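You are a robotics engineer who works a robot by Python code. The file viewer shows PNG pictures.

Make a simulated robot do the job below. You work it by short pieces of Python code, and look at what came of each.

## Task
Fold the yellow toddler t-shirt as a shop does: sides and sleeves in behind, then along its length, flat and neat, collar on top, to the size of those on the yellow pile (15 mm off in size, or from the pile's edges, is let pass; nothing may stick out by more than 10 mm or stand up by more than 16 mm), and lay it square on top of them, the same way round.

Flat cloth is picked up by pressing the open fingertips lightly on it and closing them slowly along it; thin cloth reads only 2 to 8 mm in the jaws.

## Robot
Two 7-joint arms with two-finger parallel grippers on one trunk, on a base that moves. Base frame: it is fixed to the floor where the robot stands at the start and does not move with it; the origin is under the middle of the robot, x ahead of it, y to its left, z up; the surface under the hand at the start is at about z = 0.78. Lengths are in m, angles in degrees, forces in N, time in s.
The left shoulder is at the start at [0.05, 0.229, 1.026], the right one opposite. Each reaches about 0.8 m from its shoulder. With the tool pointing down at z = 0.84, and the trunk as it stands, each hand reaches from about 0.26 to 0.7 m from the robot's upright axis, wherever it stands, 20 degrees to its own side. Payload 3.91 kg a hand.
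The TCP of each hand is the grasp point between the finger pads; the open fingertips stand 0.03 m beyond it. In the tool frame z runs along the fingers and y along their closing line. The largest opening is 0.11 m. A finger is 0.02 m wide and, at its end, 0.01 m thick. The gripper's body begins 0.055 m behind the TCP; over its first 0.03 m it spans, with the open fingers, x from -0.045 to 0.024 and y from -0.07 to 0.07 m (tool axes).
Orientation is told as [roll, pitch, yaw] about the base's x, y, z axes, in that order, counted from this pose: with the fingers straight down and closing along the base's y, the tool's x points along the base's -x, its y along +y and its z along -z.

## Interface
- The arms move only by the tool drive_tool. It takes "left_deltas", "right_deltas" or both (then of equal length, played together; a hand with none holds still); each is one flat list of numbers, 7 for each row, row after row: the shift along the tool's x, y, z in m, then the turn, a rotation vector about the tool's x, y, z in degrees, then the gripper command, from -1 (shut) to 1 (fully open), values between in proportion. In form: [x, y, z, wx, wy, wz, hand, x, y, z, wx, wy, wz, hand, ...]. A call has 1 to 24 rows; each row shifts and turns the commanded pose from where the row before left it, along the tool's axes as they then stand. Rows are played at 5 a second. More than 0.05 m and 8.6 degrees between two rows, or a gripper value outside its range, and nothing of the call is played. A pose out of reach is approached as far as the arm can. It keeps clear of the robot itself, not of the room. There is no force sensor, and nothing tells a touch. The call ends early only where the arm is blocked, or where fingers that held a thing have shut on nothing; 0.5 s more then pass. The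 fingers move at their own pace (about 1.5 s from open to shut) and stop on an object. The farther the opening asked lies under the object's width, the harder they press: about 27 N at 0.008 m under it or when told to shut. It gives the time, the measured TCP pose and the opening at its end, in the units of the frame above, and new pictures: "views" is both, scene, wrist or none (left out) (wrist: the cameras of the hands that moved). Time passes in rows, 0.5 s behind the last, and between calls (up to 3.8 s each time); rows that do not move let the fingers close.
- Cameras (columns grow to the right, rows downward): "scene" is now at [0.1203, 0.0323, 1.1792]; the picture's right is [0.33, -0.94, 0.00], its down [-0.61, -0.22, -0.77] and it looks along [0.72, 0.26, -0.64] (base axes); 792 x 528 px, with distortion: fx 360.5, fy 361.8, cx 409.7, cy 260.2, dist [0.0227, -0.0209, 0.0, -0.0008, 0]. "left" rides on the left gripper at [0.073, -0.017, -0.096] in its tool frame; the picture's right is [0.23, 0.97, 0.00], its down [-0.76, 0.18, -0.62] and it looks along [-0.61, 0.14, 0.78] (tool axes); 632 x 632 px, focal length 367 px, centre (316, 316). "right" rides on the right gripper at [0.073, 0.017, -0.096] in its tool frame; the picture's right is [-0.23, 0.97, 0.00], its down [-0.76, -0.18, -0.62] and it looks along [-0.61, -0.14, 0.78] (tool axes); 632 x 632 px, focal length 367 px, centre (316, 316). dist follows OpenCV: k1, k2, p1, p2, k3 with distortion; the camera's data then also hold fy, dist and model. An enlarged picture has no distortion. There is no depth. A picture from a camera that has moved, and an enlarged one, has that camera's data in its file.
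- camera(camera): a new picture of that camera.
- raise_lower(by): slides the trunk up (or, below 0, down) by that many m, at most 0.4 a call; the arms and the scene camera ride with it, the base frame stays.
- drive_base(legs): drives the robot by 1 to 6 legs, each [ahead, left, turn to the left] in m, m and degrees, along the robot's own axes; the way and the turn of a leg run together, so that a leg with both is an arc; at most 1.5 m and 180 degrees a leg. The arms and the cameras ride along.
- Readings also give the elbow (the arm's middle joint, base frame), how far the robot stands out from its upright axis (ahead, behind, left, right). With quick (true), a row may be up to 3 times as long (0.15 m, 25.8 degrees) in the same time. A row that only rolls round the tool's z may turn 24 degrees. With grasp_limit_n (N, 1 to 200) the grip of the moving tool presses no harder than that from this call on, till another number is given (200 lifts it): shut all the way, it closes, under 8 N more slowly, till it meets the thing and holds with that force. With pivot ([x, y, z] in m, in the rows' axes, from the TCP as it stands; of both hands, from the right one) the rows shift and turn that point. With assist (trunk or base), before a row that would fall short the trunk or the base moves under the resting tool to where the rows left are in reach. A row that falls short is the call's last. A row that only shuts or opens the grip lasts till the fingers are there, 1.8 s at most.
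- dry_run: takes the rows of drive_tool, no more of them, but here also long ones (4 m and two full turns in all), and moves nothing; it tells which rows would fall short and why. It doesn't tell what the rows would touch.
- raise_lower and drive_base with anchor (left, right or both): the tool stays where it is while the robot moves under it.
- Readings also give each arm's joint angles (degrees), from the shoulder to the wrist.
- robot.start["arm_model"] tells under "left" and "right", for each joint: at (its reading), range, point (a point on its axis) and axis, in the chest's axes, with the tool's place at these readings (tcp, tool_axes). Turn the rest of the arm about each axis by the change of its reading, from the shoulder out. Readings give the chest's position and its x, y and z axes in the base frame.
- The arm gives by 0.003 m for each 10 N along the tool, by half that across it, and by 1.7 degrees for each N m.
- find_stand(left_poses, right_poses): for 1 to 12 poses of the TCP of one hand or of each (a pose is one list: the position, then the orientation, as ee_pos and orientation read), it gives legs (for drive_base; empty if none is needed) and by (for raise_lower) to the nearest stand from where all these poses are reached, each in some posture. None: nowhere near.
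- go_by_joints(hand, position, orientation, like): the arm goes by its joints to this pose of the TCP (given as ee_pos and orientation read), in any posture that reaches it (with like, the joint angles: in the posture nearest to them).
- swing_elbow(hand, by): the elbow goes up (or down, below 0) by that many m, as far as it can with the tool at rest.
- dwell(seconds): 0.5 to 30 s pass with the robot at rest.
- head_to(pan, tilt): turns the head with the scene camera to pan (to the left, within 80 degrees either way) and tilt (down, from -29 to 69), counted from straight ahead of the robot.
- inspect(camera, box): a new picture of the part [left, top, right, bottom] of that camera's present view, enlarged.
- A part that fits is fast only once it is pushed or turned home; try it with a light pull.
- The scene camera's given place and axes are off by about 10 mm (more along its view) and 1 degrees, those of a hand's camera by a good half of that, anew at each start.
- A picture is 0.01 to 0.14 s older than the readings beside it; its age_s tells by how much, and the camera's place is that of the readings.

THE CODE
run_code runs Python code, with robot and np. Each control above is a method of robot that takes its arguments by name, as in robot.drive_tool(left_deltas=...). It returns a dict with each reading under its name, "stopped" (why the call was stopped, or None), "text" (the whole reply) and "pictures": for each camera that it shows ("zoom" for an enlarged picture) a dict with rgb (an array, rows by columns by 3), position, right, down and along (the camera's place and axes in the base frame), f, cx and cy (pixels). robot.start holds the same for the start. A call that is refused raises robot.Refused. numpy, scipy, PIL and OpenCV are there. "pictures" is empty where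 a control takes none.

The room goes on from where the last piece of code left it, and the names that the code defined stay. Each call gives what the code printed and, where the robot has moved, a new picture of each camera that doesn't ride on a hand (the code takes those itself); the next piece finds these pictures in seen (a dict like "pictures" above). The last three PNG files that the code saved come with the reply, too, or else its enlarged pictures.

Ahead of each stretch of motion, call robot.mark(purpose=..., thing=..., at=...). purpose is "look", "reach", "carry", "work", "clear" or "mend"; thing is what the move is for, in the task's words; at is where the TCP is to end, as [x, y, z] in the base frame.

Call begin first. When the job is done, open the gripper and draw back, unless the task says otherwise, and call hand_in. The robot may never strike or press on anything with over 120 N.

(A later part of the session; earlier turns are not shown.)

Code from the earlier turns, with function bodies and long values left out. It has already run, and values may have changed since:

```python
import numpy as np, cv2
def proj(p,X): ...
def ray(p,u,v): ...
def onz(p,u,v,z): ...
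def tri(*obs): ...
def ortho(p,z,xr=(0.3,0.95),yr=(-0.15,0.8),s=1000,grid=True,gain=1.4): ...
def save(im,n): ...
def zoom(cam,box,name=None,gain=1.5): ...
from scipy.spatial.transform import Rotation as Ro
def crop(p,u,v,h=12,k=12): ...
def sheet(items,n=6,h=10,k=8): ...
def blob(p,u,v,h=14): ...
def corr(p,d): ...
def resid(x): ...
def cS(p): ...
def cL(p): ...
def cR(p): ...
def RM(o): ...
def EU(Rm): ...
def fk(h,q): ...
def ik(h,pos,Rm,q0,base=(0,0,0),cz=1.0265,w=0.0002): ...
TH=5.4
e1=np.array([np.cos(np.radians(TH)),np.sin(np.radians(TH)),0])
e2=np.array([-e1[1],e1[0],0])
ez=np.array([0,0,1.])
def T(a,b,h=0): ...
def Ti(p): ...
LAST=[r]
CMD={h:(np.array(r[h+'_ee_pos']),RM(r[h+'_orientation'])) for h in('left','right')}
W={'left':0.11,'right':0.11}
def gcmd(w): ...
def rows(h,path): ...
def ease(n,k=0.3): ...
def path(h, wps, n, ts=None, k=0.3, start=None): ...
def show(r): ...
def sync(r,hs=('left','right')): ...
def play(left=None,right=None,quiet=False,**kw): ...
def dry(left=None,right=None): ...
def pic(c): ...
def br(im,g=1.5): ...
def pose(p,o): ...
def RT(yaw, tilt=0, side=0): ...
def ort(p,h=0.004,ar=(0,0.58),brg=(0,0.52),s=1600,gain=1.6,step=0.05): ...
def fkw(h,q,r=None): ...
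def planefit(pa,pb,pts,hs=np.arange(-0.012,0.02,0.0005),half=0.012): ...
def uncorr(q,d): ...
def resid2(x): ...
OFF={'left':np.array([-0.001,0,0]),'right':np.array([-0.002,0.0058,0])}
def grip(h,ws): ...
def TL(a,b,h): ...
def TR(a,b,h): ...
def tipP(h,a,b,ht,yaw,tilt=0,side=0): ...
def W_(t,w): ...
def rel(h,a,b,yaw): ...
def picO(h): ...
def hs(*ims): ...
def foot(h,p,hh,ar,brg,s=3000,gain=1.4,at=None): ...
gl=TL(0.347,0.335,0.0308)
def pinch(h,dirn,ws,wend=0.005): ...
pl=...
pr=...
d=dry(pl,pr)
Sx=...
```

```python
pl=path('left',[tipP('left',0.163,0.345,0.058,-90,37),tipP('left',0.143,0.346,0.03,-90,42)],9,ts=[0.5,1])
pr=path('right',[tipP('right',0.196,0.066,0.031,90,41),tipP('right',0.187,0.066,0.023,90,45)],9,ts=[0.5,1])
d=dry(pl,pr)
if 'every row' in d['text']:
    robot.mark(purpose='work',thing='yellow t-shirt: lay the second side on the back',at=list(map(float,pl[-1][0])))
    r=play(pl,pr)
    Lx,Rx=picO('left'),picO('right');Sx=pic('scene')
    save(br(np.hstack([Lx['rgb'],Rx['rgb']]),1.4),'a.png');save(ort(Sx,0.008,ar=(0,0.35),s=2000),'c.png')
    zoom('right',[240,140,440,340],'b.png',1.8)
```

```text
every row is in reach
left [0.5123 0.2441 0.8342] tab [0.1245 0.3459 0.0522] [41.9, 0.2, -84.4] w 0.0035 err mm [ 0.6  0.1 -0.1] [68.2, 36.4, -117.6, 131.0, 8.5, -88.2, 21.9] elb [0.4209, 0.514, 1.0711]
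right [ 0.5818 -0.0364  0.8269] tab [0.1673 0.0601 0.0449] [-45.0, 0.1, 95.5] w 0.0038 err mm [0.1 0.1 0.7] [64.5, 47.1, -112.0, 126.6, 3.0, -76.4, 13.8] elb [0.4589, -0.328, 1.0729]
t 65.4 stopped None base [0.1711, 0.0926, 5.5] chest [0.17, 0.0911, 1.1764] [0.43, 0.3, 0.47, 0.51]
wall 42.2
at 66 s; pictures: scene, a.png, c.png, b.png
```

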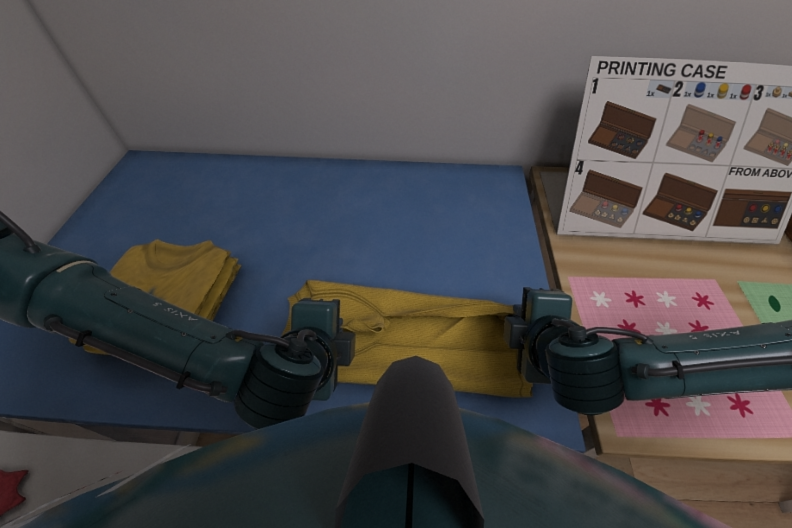

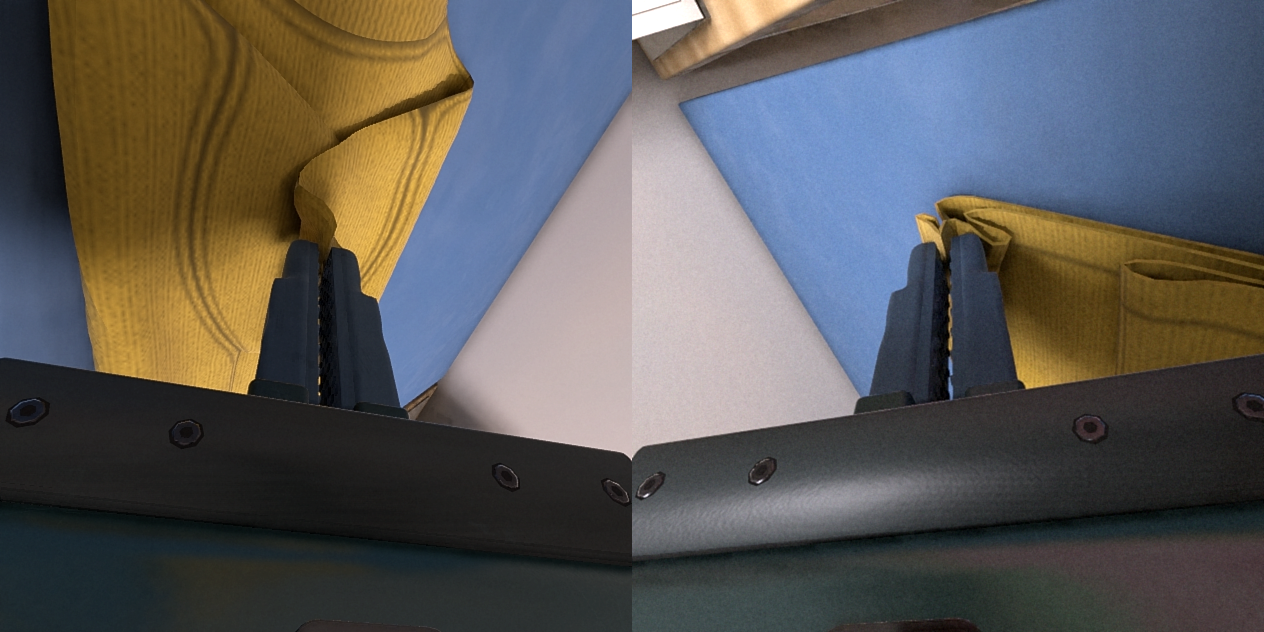

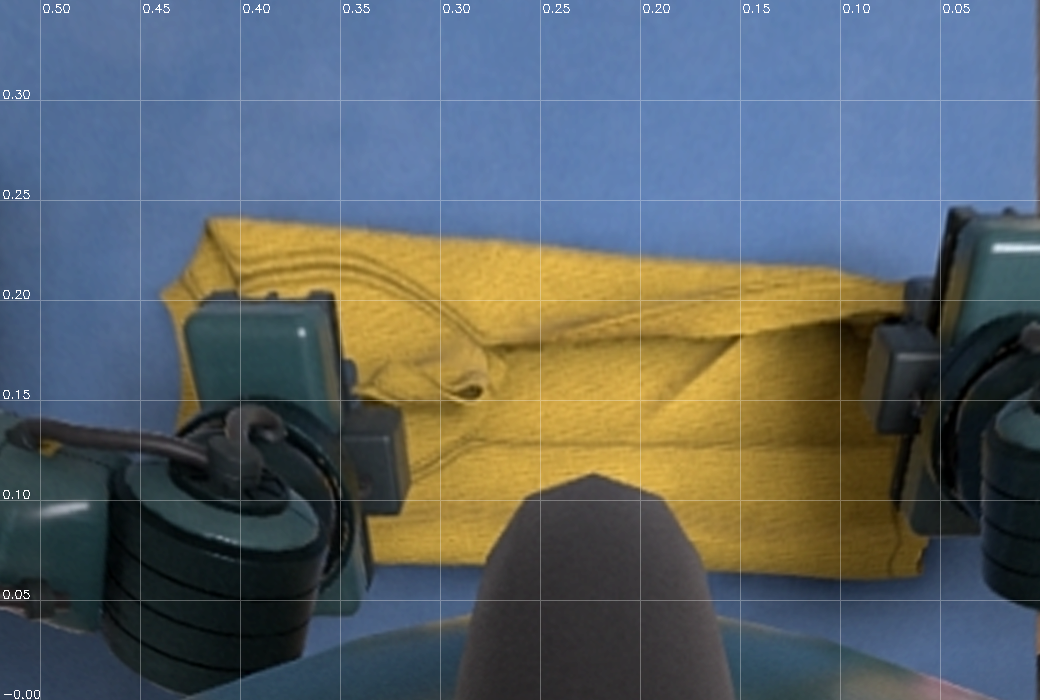

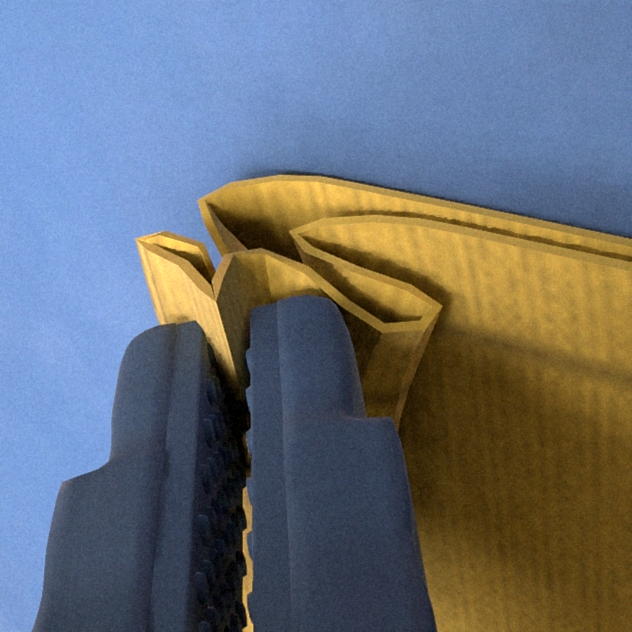

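```python
def openup(h,start,ws,w0=0.004):
    p,Rm,_=start;up=Rm[:,1]*np.sign(Rm[2,1])
    return [(p+up*(w-w0)/2,Rm,w) for w in ws]
pl=path('left',[tipP('left',0.134,0.347,0.024,-90,42)],3)
pr=path('right',[tipP('right',0.184,0.066,0.022,90,45)],3)
pl+=openup('left',pl[-1],[0.014,0.024,0.034,0.044]);pr+=openup('right',pr[-1],[0.014,0.024,0.034,0.044])
d=dry(pl,pr)
if 'every row' in d['text']:
    robot.mark(purpose='clear',thing='yellow t-shirt: let go of the second side',at=list(map(float,pl[-1][0])))
    r=play(pl,pr)
    Lx,Rx=picO('left'),picO('right');Sx=pic('scene')
    save(br(np.hstack([Lx['rgb'],Rx['rgb']]),1.4),'a.png');save(ort(Sx,0.008,ar=(0,0.35),s=2000),'c.png')
    zoom('right',[240,140,480,380],'b.png',1.8)
```

```text
every row is in reach
left [0.5176 0.2452 0.8419] tab [0.1299 0.3465 0.0599] [42.3, 0.2, -84.5] w 0.0444 err mm [ 0.1 -0.4  0.2] [68.9, 37.0, -116.6, 131.5, 9.2, -88.2, 21.0] elb [0.42, 0.5169, 1.075]
right [ 0.5926 -0.0357  0.8405] tab [0.1781 0.0598 0.0585] [-44.9, 0.1, 95.5] w 0.0437 err mm [-0.2 -0.3  1.1] [66.4, 47.7, -110.4, 126.9, 6.1, -75.9, 11.9] elb [0.4612, -0.3298, 1.081]
t 67.7 stopped None base [0.1711, 0.0926, 5.5] chest [0.1701, 0.0911, 1.1764] [0.45, 0.3, 0.47, 0.51]
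wall 36.0
at 68 s; pictures: scene, a.png, c.png, b.png
```

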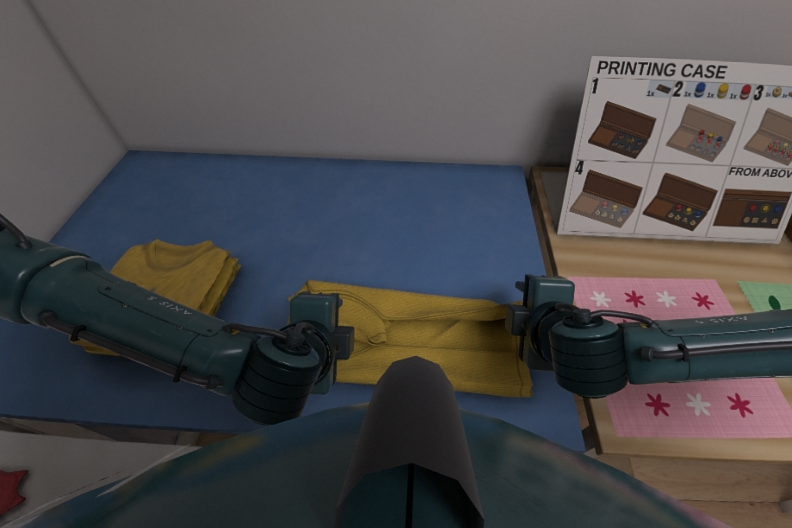

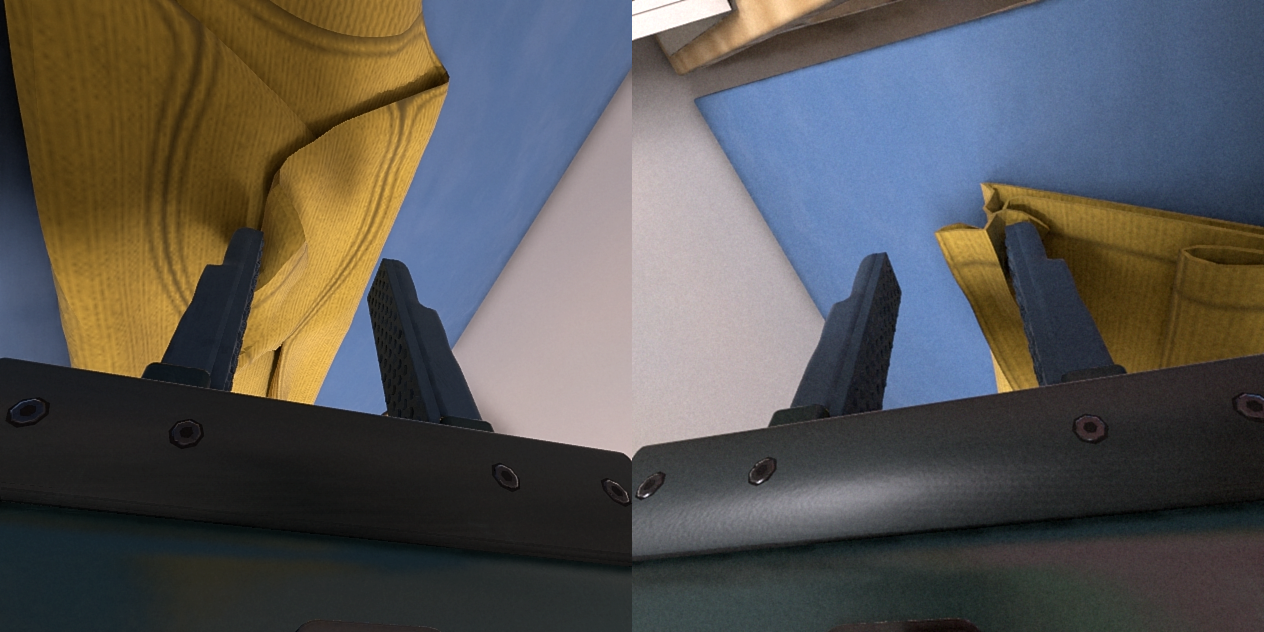

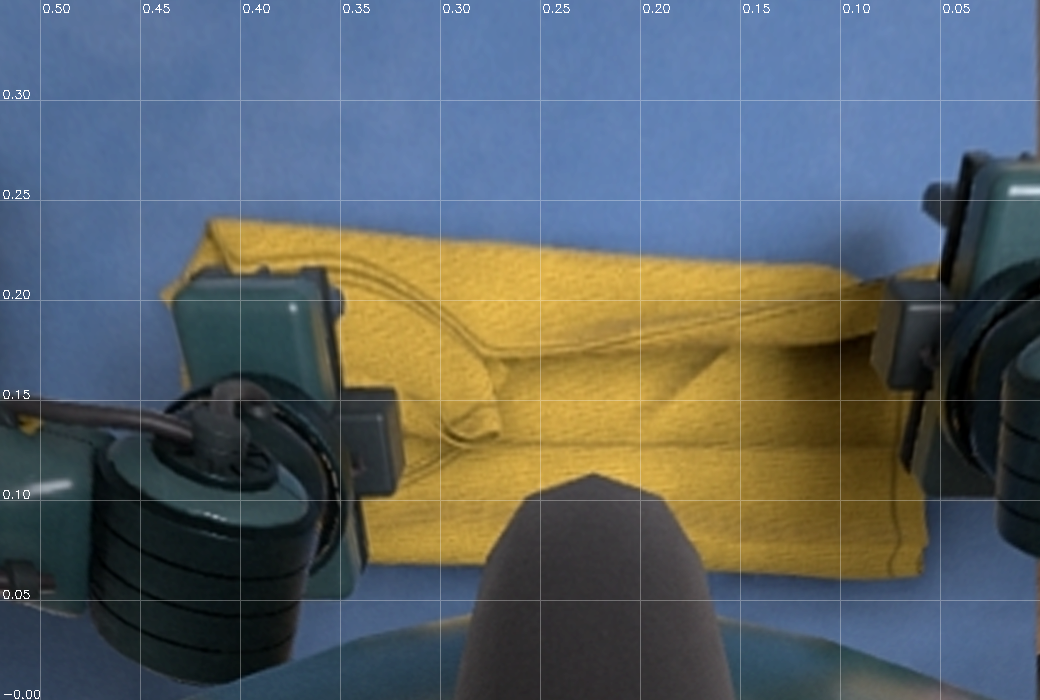

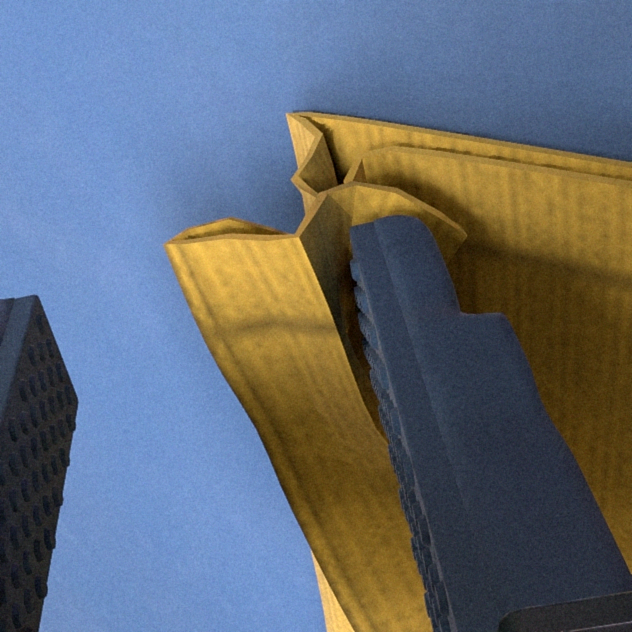

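```python
def farTip(h,a,b,ht,yaw,tilt,w):
    # pose with the far finger's pad tip at (a,b,ht)
    Rm=RT(yaw,tilt);far=Rm[:,1]*np.sign(Rm[:,1]@e1)
    return (T(a,b,ht)-OFF[h]-Rm[:,2]*0.03-far*w/2,Rm,w)
pr=path('right',[farTip('right',0.208,0.066,0.036,90,20,0.044),farTip('right',0.185,0.067,0.02,90,-3,0.04),farTip('right',0.15,0.068,0.014,90,-15,0.04)],15,ts=[0.36,0.7,1],k=0.2)
pl=path('left',[farTip('left',0.158,0.347,0.038,-90,18,0.044),farTip('left',0.13,0.348,0.023,-90,-3,0.04),farTip('left',0.088,0.35,0.018,-90,-15,0.04)],15,ts=[0.36,0.7,1],k=0.2)
d=dry(pl,pr)
if 'every row' in d['text']:
    robot.mark(purpose='work',thing='yellow t-shirt: smooth the second side and sleeve flat',at=list(map(float,pl[-1][0])))
    r=play(pl,pr)
    Lx,Rx=picO('left'),picO('right');Sx=pic('scene')
    save(br(np.hstack([Lx['rgb'],Rx['rgb']]),1.4),'a.png');save(ort(Sx,0.008,ar=(0,0.35),s=2000),'c.png')
```

```text
every row is in reach
left [0.4656 0.2435 0.8345] tab [0.078  0.3497 0.0525] [-14.5, 0.0, -84.7] w 0.0413 err mm [ 0.5 -0.1  0.3] [74.5, 38.5, -103.5, 115.5, 83.1, -77.6, -12.1] elb [0.4259, 0.5229, 1.1031]
right [ 0.5538 -0.0373  0.831 ] tab [0.1393 0.0619 0.049 ] [14.9, 0.2, 95.5] w 0.0406 err mm [-0.5 -0.2  0.8] [76.5, 40.3, -103.0, 103.6, 88.1, -78.2, -26.9] elb [0.4979, -0.296, 1.1138]
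t 71.1 stopped None base [0.1711, 0.0926, 5.5] chest [0.1701, 0.091, 1.1761] [0.47, 0.3, 0.47, 0.48]
wall 38.6
at 71 s; pictures: scene, a.png, c.png
```

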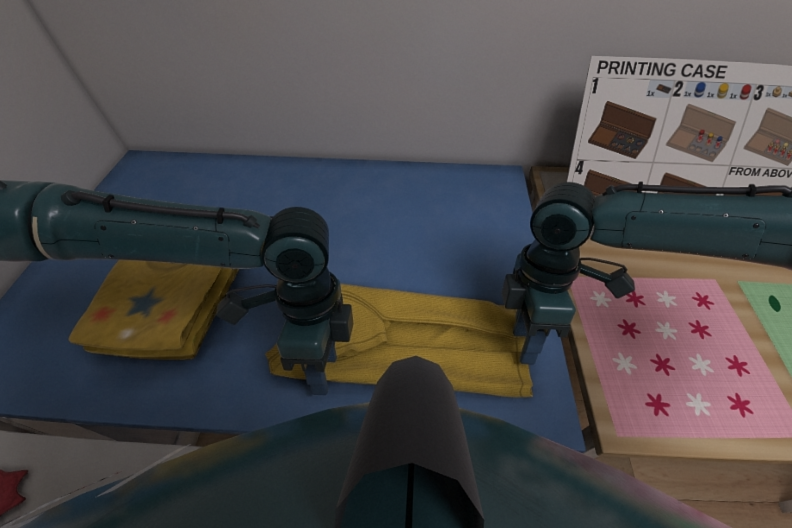

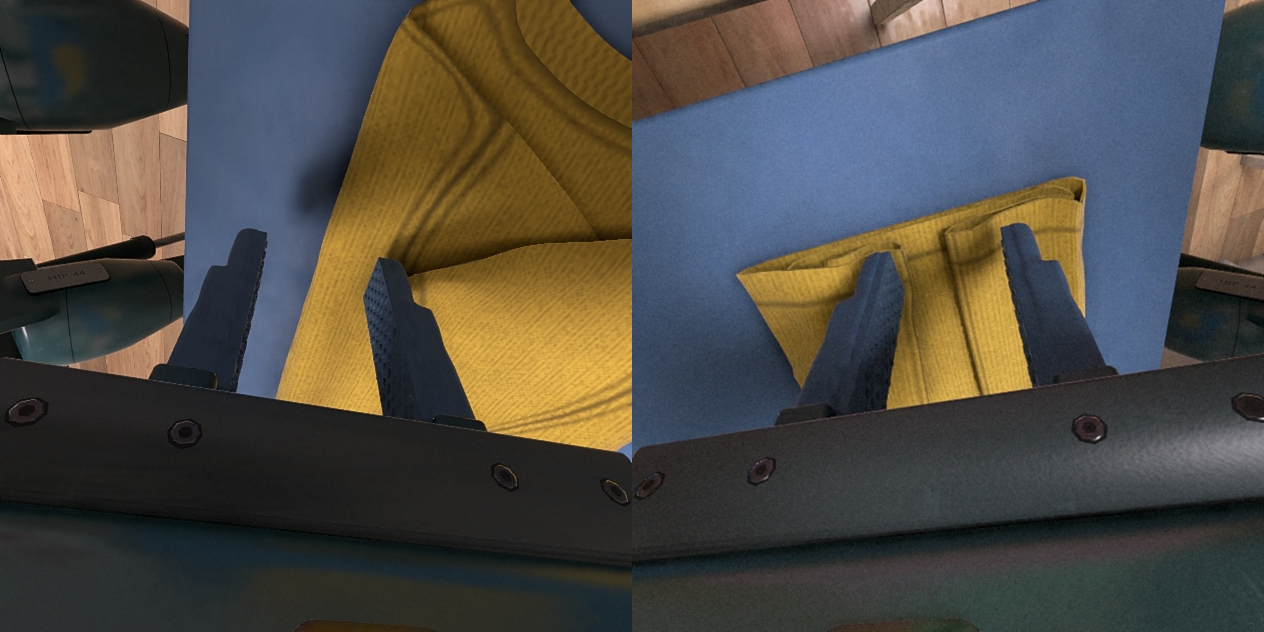

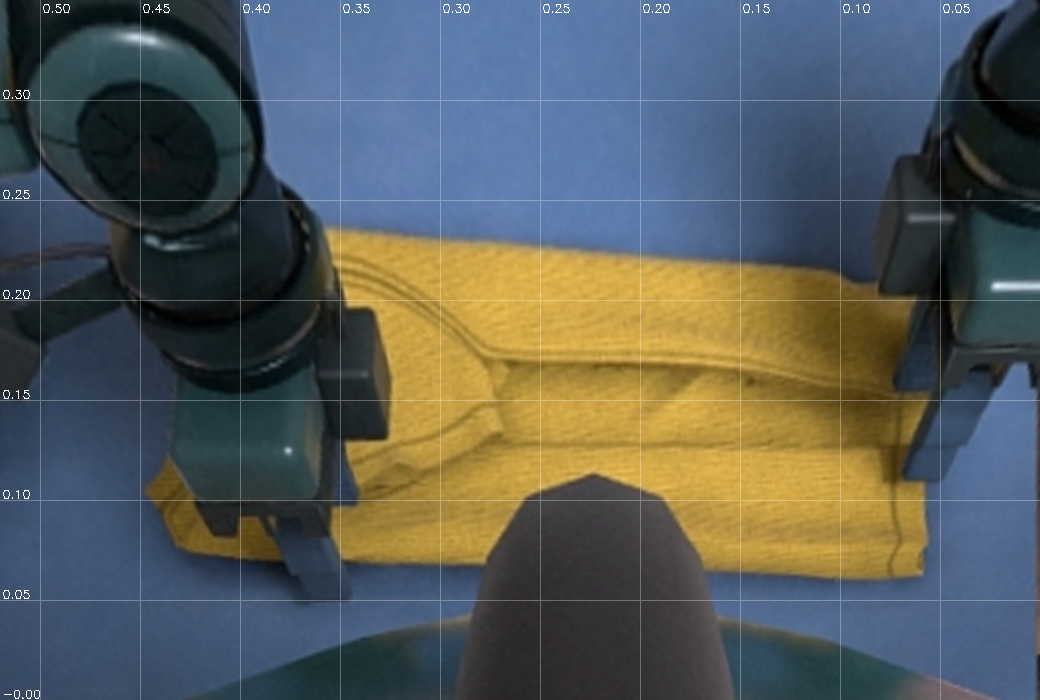

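```python
def R_(yaw,side=0,tilt=0):
    # yaw rel. table; tilt>0 fingers point to +a (applied first); side>0 fingers point to +b
    return Ro.from_rotvec(e1*np.radians(side)).as_matrix()@Ro.from_rotvec(-e2*np.radians(tilt)).as_matrix()@RM([0,0,TH+yaw])
def tp(h,a,b,ht,Rm,w=None): return (T(a,b,ht)-OFF[h]-Rm[:,2]*0.03,Rm,w)
for sp in (0,5,10):
  for aL,aR in((0.193,0.081),):
    pl=path('left',[tp('left',0.10,0.335,0.06,R_(-98,0,-12),0.041),tp('left',0.20,0.19,0.085,R_(-155,0,-sp),0.041),tp('left',aL,0.077,0.03,R_(-180,0,-sp),0.041)],18,ts=[0.2,0.65,1],k=0.2)
    pr=path('right',[tp('right',0.125,0.068,0.055,R_(80,0,-8),0.041),tp('right',0.085,0.078,0.06,R_(20,0,sp),0.041),tp('right',aR,0.083,0.03,R_(0,0,sp),0.041)],18,ts=[0.2,0.65,1],k=0.2)
    print(sp);d=dry(pl,pr)
```

```text
0
every row is in reach
5
every row is in reach
10
every row is in reach
at 71 s; pictures: scene
```

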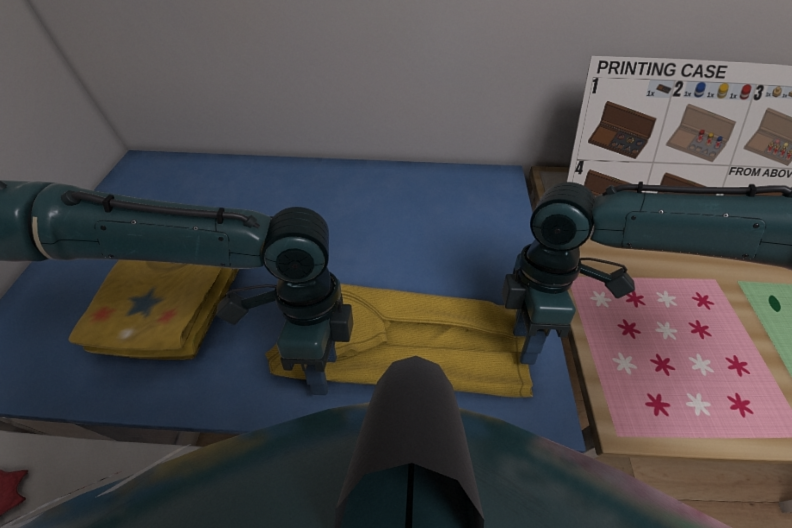

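```python
SP=4
pl=path('left',[tp('left',0.10,0.335,0.06,R_(-98,0,-12),0.041),tp('left',0.20,0.19,0.085,R_(-155,0,-SP),0.041),tp('left',0.193,0.077,0.03,R_(-180,0,-SP),0.041)],18,ts=[0.2,0.65,1],k=0.2)
pr=path('right',[tp('right',0.125,0.068,0.055,R_(80,0,-8),0.041),tp('right',0.085,0.078,0.06,R_(20,0,SP),0.041),tp('right',0.081,0.083,0.03,R_(0,0,SP),0.041)],18,ts=[0.2,0.65,1],k=0.2)
# rough clearance of the two hands along the way
def cloud(p,Rm):
    g=[[x_,y_,z_] for x_ in np.linspace(-0.045,0.024,4) for y_ in np.linspace(-0.07,0.07,6) for z_ in(-0.055,-0.085)]+[[0.04*np.cos(t),0.04*np.sin(t),z_] for t in np.linspace(0,6.28,12) for z_ in(-0.11,-0.14,-0.19,-0.22)]+[[0.09,0,-0.1]]
    return p+np.array(g)@Rm.T
from scipy.spatial.distance import cdist
def clear(pl,pr): return np.round([cdist(cloud(a[0]+OFF['left'],a[1]),cloud(b[0]+OFF['right'],b[1])).min() for a,b in zip(pl,pr)],3)
print(clear(pl,pr))
d=dry(pl,pr)
if 'every row' in d['text'] and clear(pl,pr).min()>0.02:
    robot.mark(purpose='reach',thing='yellow t-shirt: hem corners',at=list(map(float,pl[-1][0])))
    r=play(pl,pr)
    Lx,Rx=picO('left'),picO('right');Sx=pic('scene')
    save(br(np.hstack([Lx['rgb'],Rx['rgb']]),1.4),'a.png');save(ort(Sx,0.008,ar=(0,0.35),s=2000),'c.png')
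    save(hs(foot('left',Lx,0.008,(0.04,0.26),(0.02,0.2),s=2800),foot('right',Rx,0.006,(0.04,0.26),(0.02,0.2),s=2800)),'b.png')
```

```text
[0.192 0.189 0.184 0.176 0.164 0.145 0.125 0.108 0.094 0.083 0.071 0.06  0.051 0.045 0.04  0.035 0.034 0.035]
every row is in reach
Traceback (most recent call last):
  File "code47", line 15, in <module>
    r=play(pl,pr)
  File "code10", line 44, in play
    t0=time.time();r=robot.drive_tool(**a,**kw)
                     ~~~~~~~~~~~~~~~~^^^^^^^^^^
Refused: row 6 steps farther than a row can; nothing moved
at 71 s; pictures: scene
```

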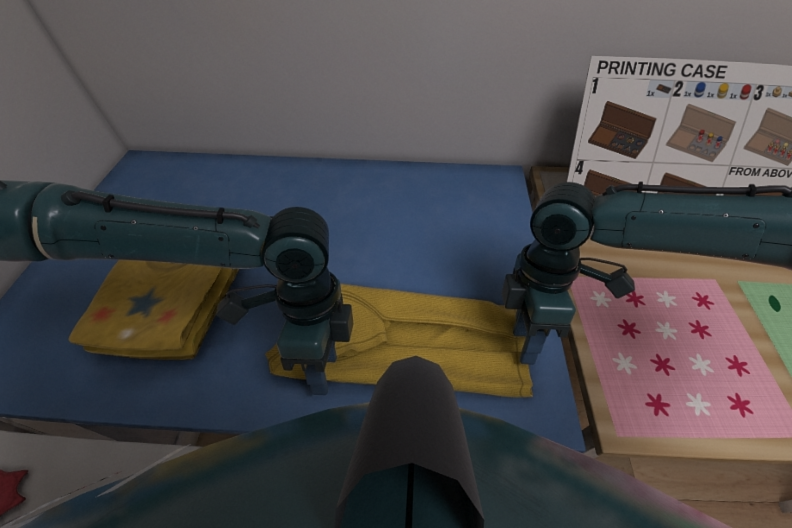

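```python
pl=path('left',[tp('left',0.10,0.335,0.06,R_(-98,0,-12),0.041),tp('left',0.20,0.19,0.085,R_(-155,0,-SP),0.041),tp('left',0.193,0.077,0.03,R_(-180,0,-SP),0.041)],21,ts=[0.2,0.65,1],k=0.2)
pr=path('right',[tp('right',0.125,0.068,0.055,R_(80,0,-8),0.041),tp('right',0.085,0.078,0.06,R_(20,0,SP),0.041),tp('right',0.081,0.083,0.03,R_(0,0,SP),0.041)],21,ts=[0.2,0.65,1],k=0.2)
d=dry(pl,pr)
if 'every row' in d['text'] and clear(pl,pr).min()>0.02:
    robot.mark(purpose='reach',thing='yellow t-shirt: hem corners',at=list(map(float,pl[-1][0])))
    r=play(pl,pr)
    Lx,Rx=picO('left'),picO('right');Sx=pic('scene')
    save(br(np.hstack([Lx['rgb'],Rx['rgb']]),1.4),'a.png');save(ort(Sx,0.008,ar=(0,0.35),s=2000),'c.png')
    save(hs(foot('left',Lx,0.008,(0.04,0.26),(0.02,0.2),s=2800),foot('right',Rx,0.006,(0.04,0.26),(0.02,0.2),s=2800)),'b.png')
```

```text
every row is in reach
left [ 0.6092 -0.0176  0.8414] tab [0.1963 0.0763 0.0594] [-0.3, -3.8, -174.6] w 0.0413 err mm [ 0.3 -0.6 -0.5] [75.0, -16.3, -99.1, 53.7, 84.7, -79.2, -108.5] elb [0.4889, 0.244, 1.0979]
right [ 0.4928 -0.0283  0.8427] tab [0.0795 0.0766 0.0607] [0.1, -4.1, 5.5] w 0.0406 err mm [-0.8 -0.6  0.8] [68.4, 46.7, -99.3, 129.4, 58.2, -80.4, 86.6] elb [0.4689, -0.3251, 1.0899]
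t 75.6 stopped None base [0.1711, 0.0926, 5.5] chest [0.1701, 0.091, 1.176] [0.54, 0.3, 0.3, 0.5]
wall 11.5
at 76 s; pictures: scene, a.png, c.png, b.png
```

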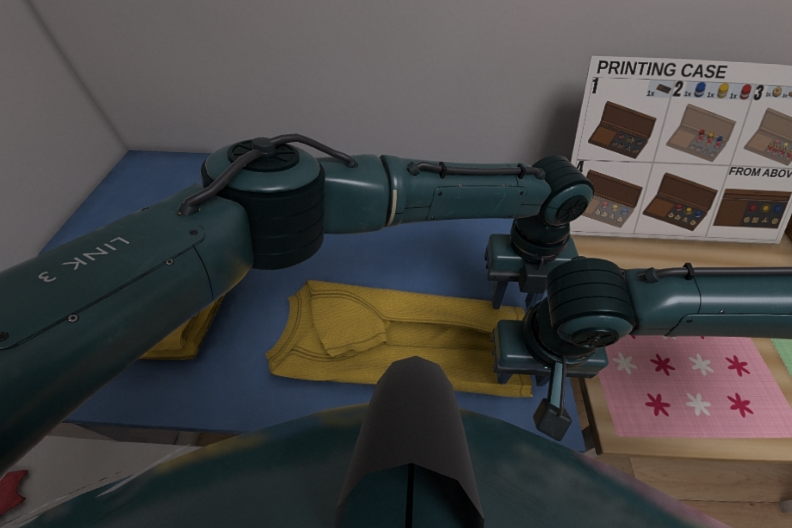

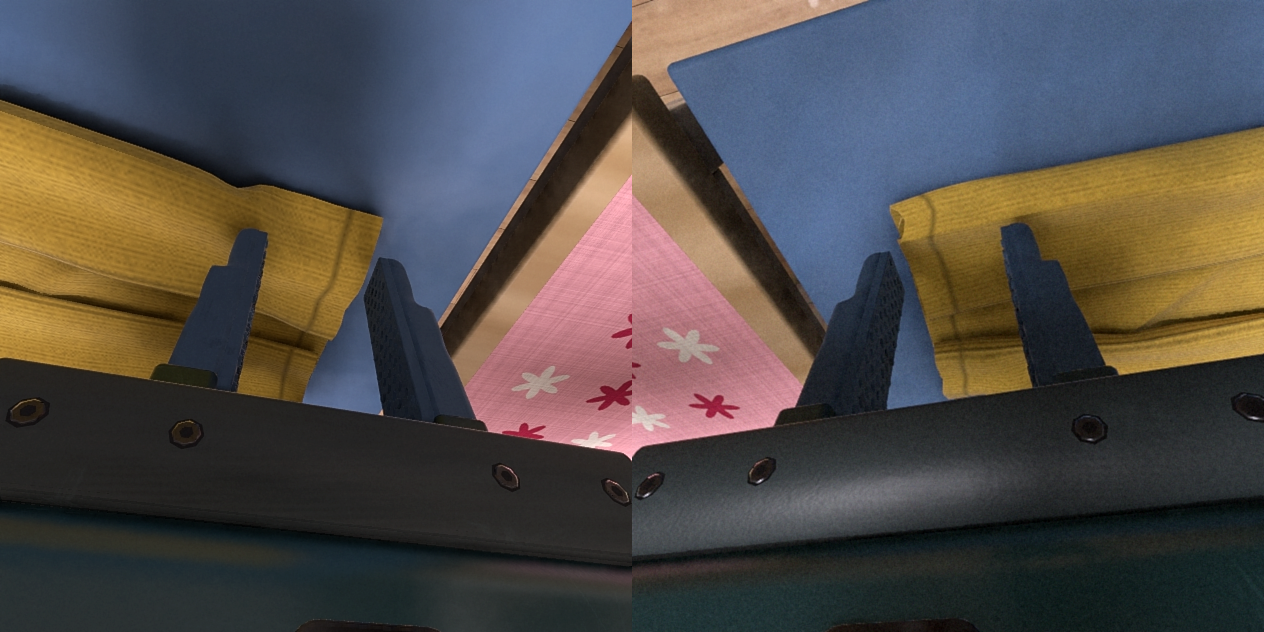

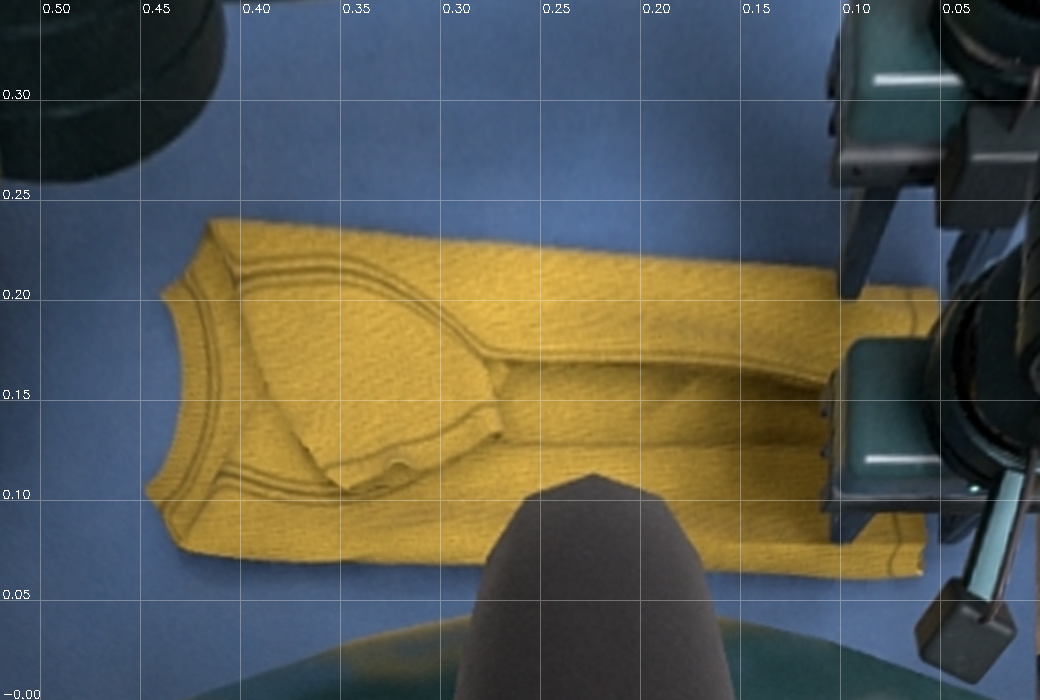

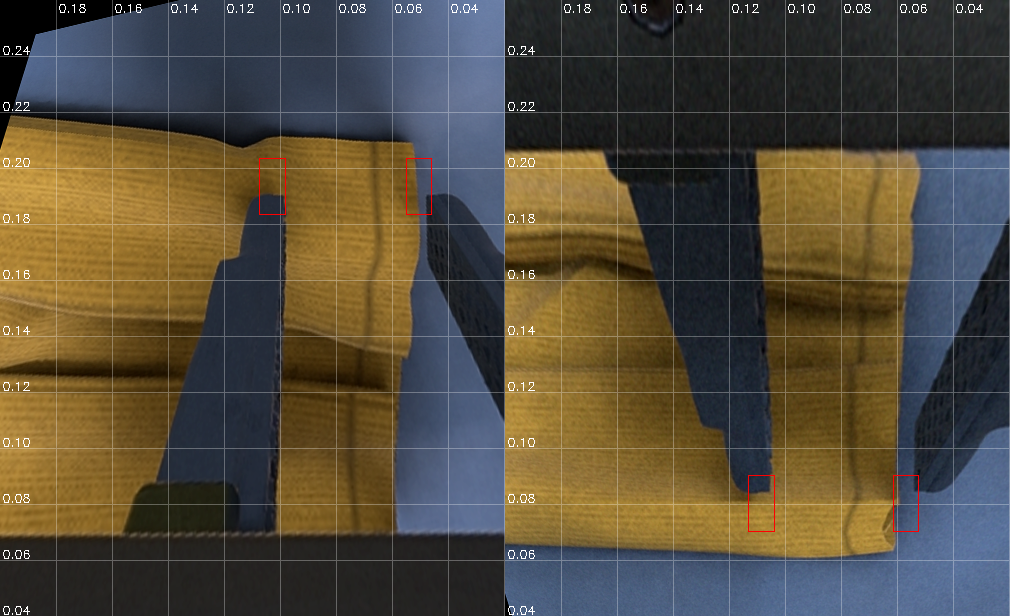

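```python
gl=tp('left',0.191,0.0805,0.0035,R_(-180,0,-SP));gr=tp('right',0.083,0.089,0.001,R_(0,0,SP))
robot.mark(purpose='reach',thing='yellow t-shirt: hem corners',at=list(map(float,gl[0])))
r=play(left=path('left',[(gl[0]+ez*0.012,),gl],6),right=path('right',[(gr[0]+ez*0.012,),gr],6))
save(br(hs(zoom('left',[170,120,470,420])['rgb'],zoom('right',[170,120,470,420])['rgb']),1.6),'a.png')
```

```text
left [ 0.6066 -0.0143  0.8166] tab [0.1941 0.0798 0.0346] [-0.4, -3.7, -174.5] w 0.0381 err mm [ 0.  -0.6  1.2] [73.2, -16.7, -102.0, 52.0, 84.8, -76.3, -109.1] elb [0.485, 0.2422, 1.0882]
right [ 0.4939 -0.0216  0.8153] tab [0.0812 0.0831 0.0333] [0.0, -4.1, 5.6] w 0.0406 err mm [-1.2 -0.   2.4] [66.4, 44.3, -102.2, 125.6, 54.7, -77.5, 87.1] elb [0.4732, -0.314, 1.0779]
t 77.8 stopped None base [0.1711, 0.0926, 5.5] chest [0.1698, 0.0911, 1.1765] [0.53, 0.3, 0.3, 0.49]
wall 25.6
at 78 s; pictures: scene, a.png
```

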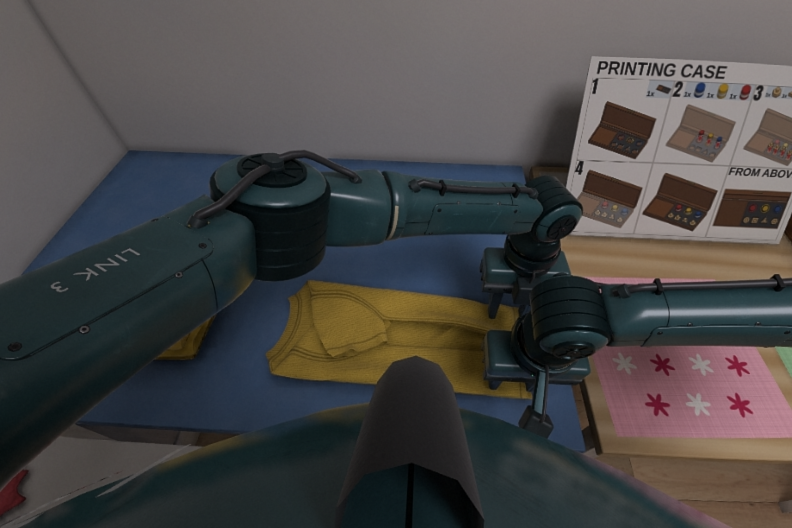

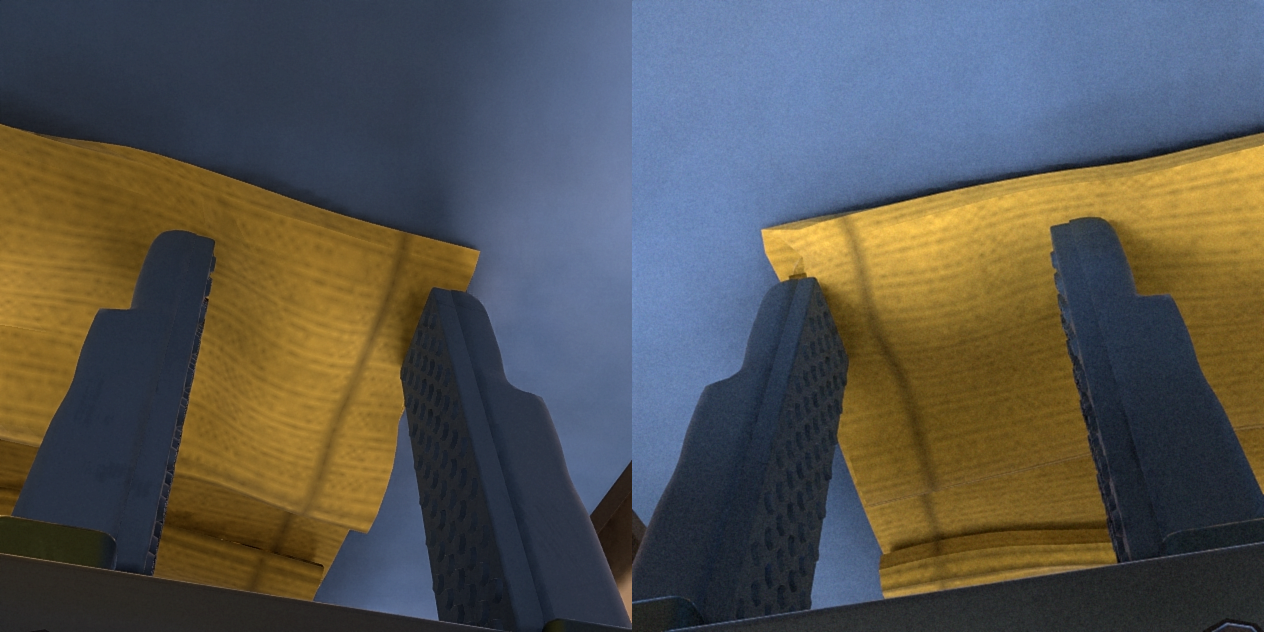

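```python
robot.mark(purpose='work',thing='yellow t-shirt: pinch the hem corners',at=list(map(float,gl[0])))
ws=[0.034,0.029,0.024,0.019,0.014,0.0]
r=play(left=grip('left',ws),right=grip('right',ws))
save(br(hs(zoom('left',[170,120,470,420])['rgb'],zoom('right',[170,120,470,420])['rgb']),1.6),'a.png')
Sx=pic('scene');save(ort(Sx,0.008,ar=(0,0.35),s=2000),'c.png')
```

```text
left [ 0.6064 -0.0143  0.8168] tab [0.1939 0.0798 0.0348] [-0.3, -3.7, -174.5] w 0.0063 err mm [-0.2 -0.6  1.4] [73.2, -16.5, -102.0, 52.3, 84.7, -76.3, -109.0] elb [0.4859, 0.2421, 1.088]
right [ 0.4945 -0.0211  0.8156] tab [0.0818 0.0836 0.0336] [0.0, -4.0, 5.3] w 0.0084 err mm [-0.6  0.5  2.7] [66.3, 44.2, -101.9, 125.4, 55.0, -77.6, 87.2] elb [0.4732, -0.314, 1.0779]
t 84.8 stopped None base [0.1711, 0.0926, 5.5] chest [0.1697, 0.0912, 1.1765] [0.53, 0.3, 0.3, 0.49]
wall 117.4
at 85 s; pictures: scene, a.png, c.png
```

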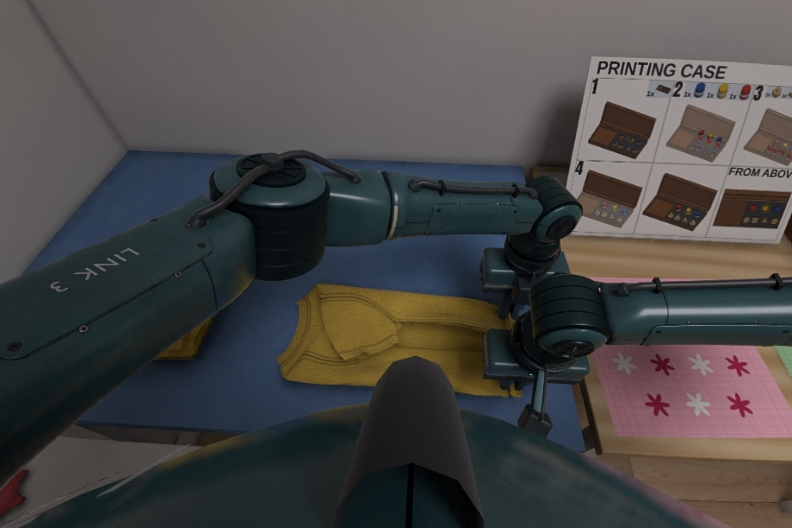

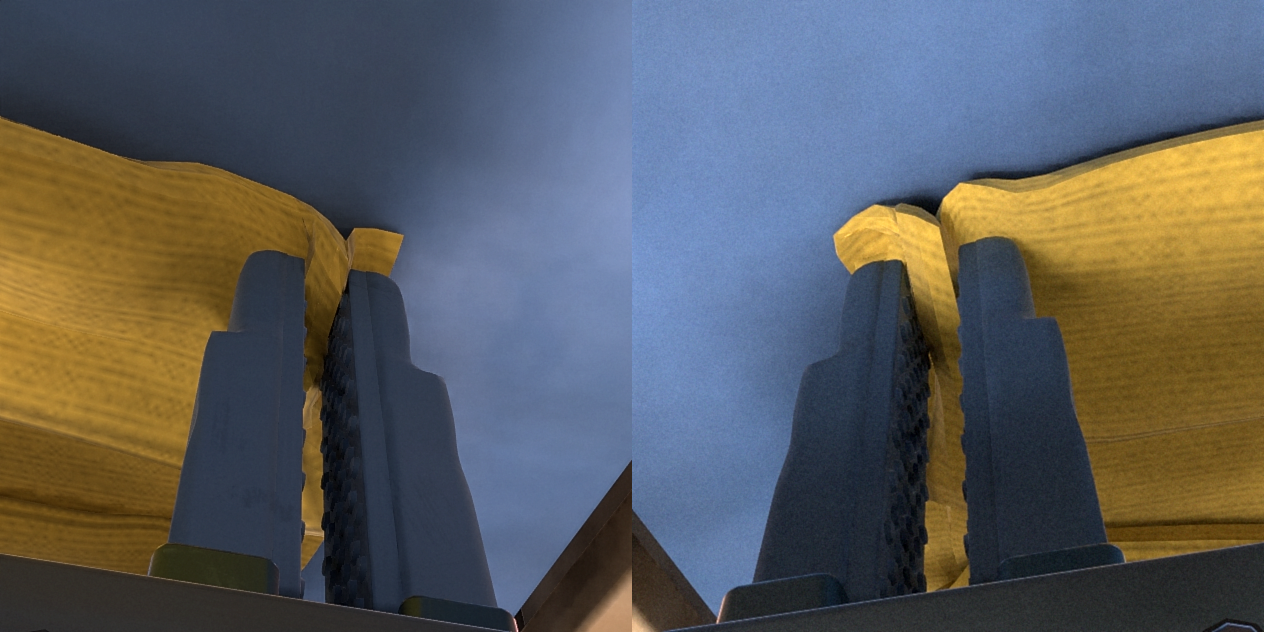

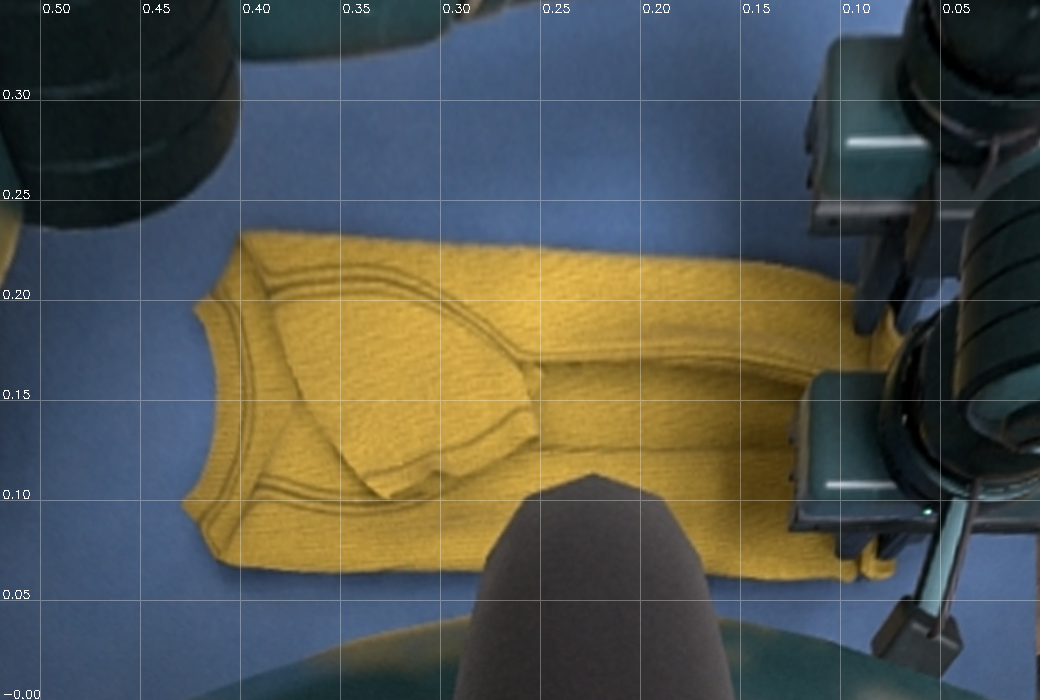

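```python
def segd(p0,p1,q0,q1):
    t=np.linspace(0,1,25)[:,None];return cdist(p0+(p1-p0)*t,q0+(q1-q0)*t).min()
def armclear(pl,pr,bs=None,cz=None,verbose=True,q=None):
    r=LAST[0];bs=bs or (r['chest position'][0],r['chest position'][1],r['robot x, y, heading'][2]);cz=cz or r['chest position'][2]
    ql,qr=q or (np.array(r['left_joint angles']),np.array(r['right_joint angles']));out=[]
    for a,b in zip(pl,pr):
        ql,el,A=ik('left',a[0],a[1],ql,bs,cz);qr,er,B=ik('right',b[0],b[1],qr,bs,cz)
        out.append((min(segd(A[3],A[5],B[5],b[0]),segd(A[3],A[5],B[3],B[5])),segd(B[3],B[5],A[5],a[0]),el,er))
        if verbose: print(Ti(a[0]).round(3),ql.round(),qr.round(),np.round(out[-1],3))
    return np.array(out),(ql,qr)
def arc(h,pts,yaw,sp,db=0,da=0):
    return [tp(h,a+da,b+db,ht,R_(yaw,sd,sp)) for a,b,ht,sd in pts]
pts=[(0,0.088,0.04,-3),(0.002,0.115,0.11,-8),(0.005,0.165,0.158,-14),(0.008,0.225,0.135,-22),(0.011,0.285,0.075,-30),(0.012,0.33,0.035,-35)]
pl=path('left',arc('left',pts,-180,-SP,-0.004,0.191),24,k=0.2);pr=path('right',arc('right',pts,0,SP,0.004,0.083),24,k=0.2)
dry(pl,pr);armclear(pl[::3]+pl[-1:],pr[::3]+pr[-1:]);
```

```text
right hand would fall short: row 22, 23 (row 22: joint 2, 6 at its end (1 is at the shoulder); short by 0.011 m and 1.0 degrees; no clear posture reaches the last pose from here; it does with the base 0.071 m ahead and 0.071 to the left; it does with the tool turned by [23.0, -14.0, 13.0] degrees about the base axes; with assist the robot looks for a place from which the rows are in reach)
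[0.194 0.081 0.036] [  73.  -16. -102.   52.   85.  -76. -110.] [  66.   44. -102.  125.   55.  -78.   87.] [0.128 0.138 0.    0.   ]
[0.194 0.085 0.068] [  76.  -12.  -99.   60.   86.  -77. -107.] [  70.   43. -100.  128.   60.  -84.   89.] [0.13  0.138 0.    0.   ]
[0.196 0.107 0.127] [  82.   -4.  -94.   73.   89.  -78. -104.] [ 77.  36. -95. 130.  71. -94.  94.] [0.132 0.138 0.    0.   ]
[0.198 0.148 0.179] [  85.    8.  -89.   85.   92.  -79. -104.] [  84.   24.  -90.  125.   82. -103.  100.] [0.133 0.136 0.    0.   ]
[0.201 0.205 0.177] [  82.   21.  -87.   95.   92.  -74. -108.] [  86.    9.  -94.  112.   85. -107.  103.] [0.13  0.135 0.    0.   ]
[0.203 0.258 0.142] [  76.   33.  -86.  100.   92.  -67. -117.] [  83.   -5.  -99.   96.   84. -108.  102.] [0.123 0.136 0.    0.   ]
[0.205 0.302 0.095] [  68.   41.  -86.   99.   94.  -60. -130.] [  78.  -17. -105.   78.   81. -108.   97.] [0.113 0.137 0.    0.   ]
[0.206 0.336 0.065] [  63.   45.  -84.   96.   98.  -56. -141.] [  66.  -21.  -99.   68.   66. -113.   91.] [0.117 0.139 0.    0.017]
[0.206 0.343 0.06 ] [  62.   46.  -84.   96.   99.  -55. -143.] [  64.  -21.  -98.   68.   64. -113.   90.] [0.121 0.141 0.    0.023]
at 85 s; pictures: scene
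```

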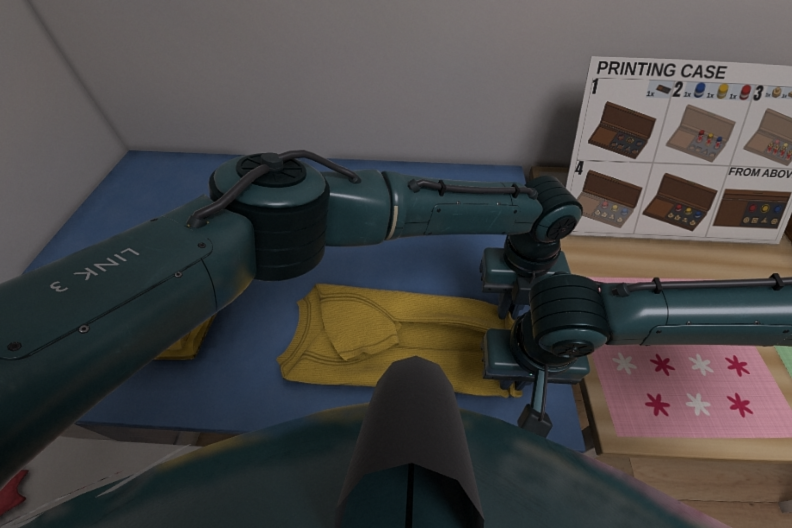

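```python
pts=[(0,0.087,0.04,-2),(0.001,0.105,0.11,-6),(0.003,0.145,0.158,-11),(0.005,0.185,0.15,-16)]
pl=path('left',arc('left',pts,-180,-SP,-0.004,0.191),16,k=0.25);pr=path('right',arc('right',pts,0,SP,0.004,0.083),16,k=0.25)
d=dry(pl,pr)
if 'every row' in d['text']:
    robot.mark(purpose='work',thing='yellow t-shirt: fold along its length, hem up to the collar',at=list(map(float,pl[-1][0])))
    r=play(pl,pr)
    Lx,Rx=picO('left'),picO('right');Sx=pic('scene')
    save(br(np.hstack([Lx['rgb'],Rx['rgb']]),1.4),'a.png');save(ort(Sx,0.004,ar=(0,0.35),s=2000),'c.png')
```

```text
every row is in reach
left [0.6016 0.0941 0.9609] tab [0.1993 0.1882 0.1789] [15.7, -3.5, -176.0] w 0.0059 err mm [ 0.3 -1.   0.1] [83.6, 17.1, -87.8, 93.3, 91.4, -76.5, -105.5] elb [0.4919, 0.4231, 1.1421]
right [0.4884 0.0861 0.9613] tab [0.0858 0.1909 0.1793] [-15.9, -3.8, 6.4] w 0.008 err mm [-1.5 -0.6  0.5] [90.9, 12.4, -96.7, 116.5, 87.8, -100.1, 103.6] elb [0.5512, -0.1508, 1.1769]
t 88.3 stopped None base [0.1711, 0.0926, 5.5] chest [0.1702, 0.091, 1.1749] [0.54, 0.3, 0.36, 0.33]
wall 52.4
at 89 s; pictures: scene, a.png, c.png
```

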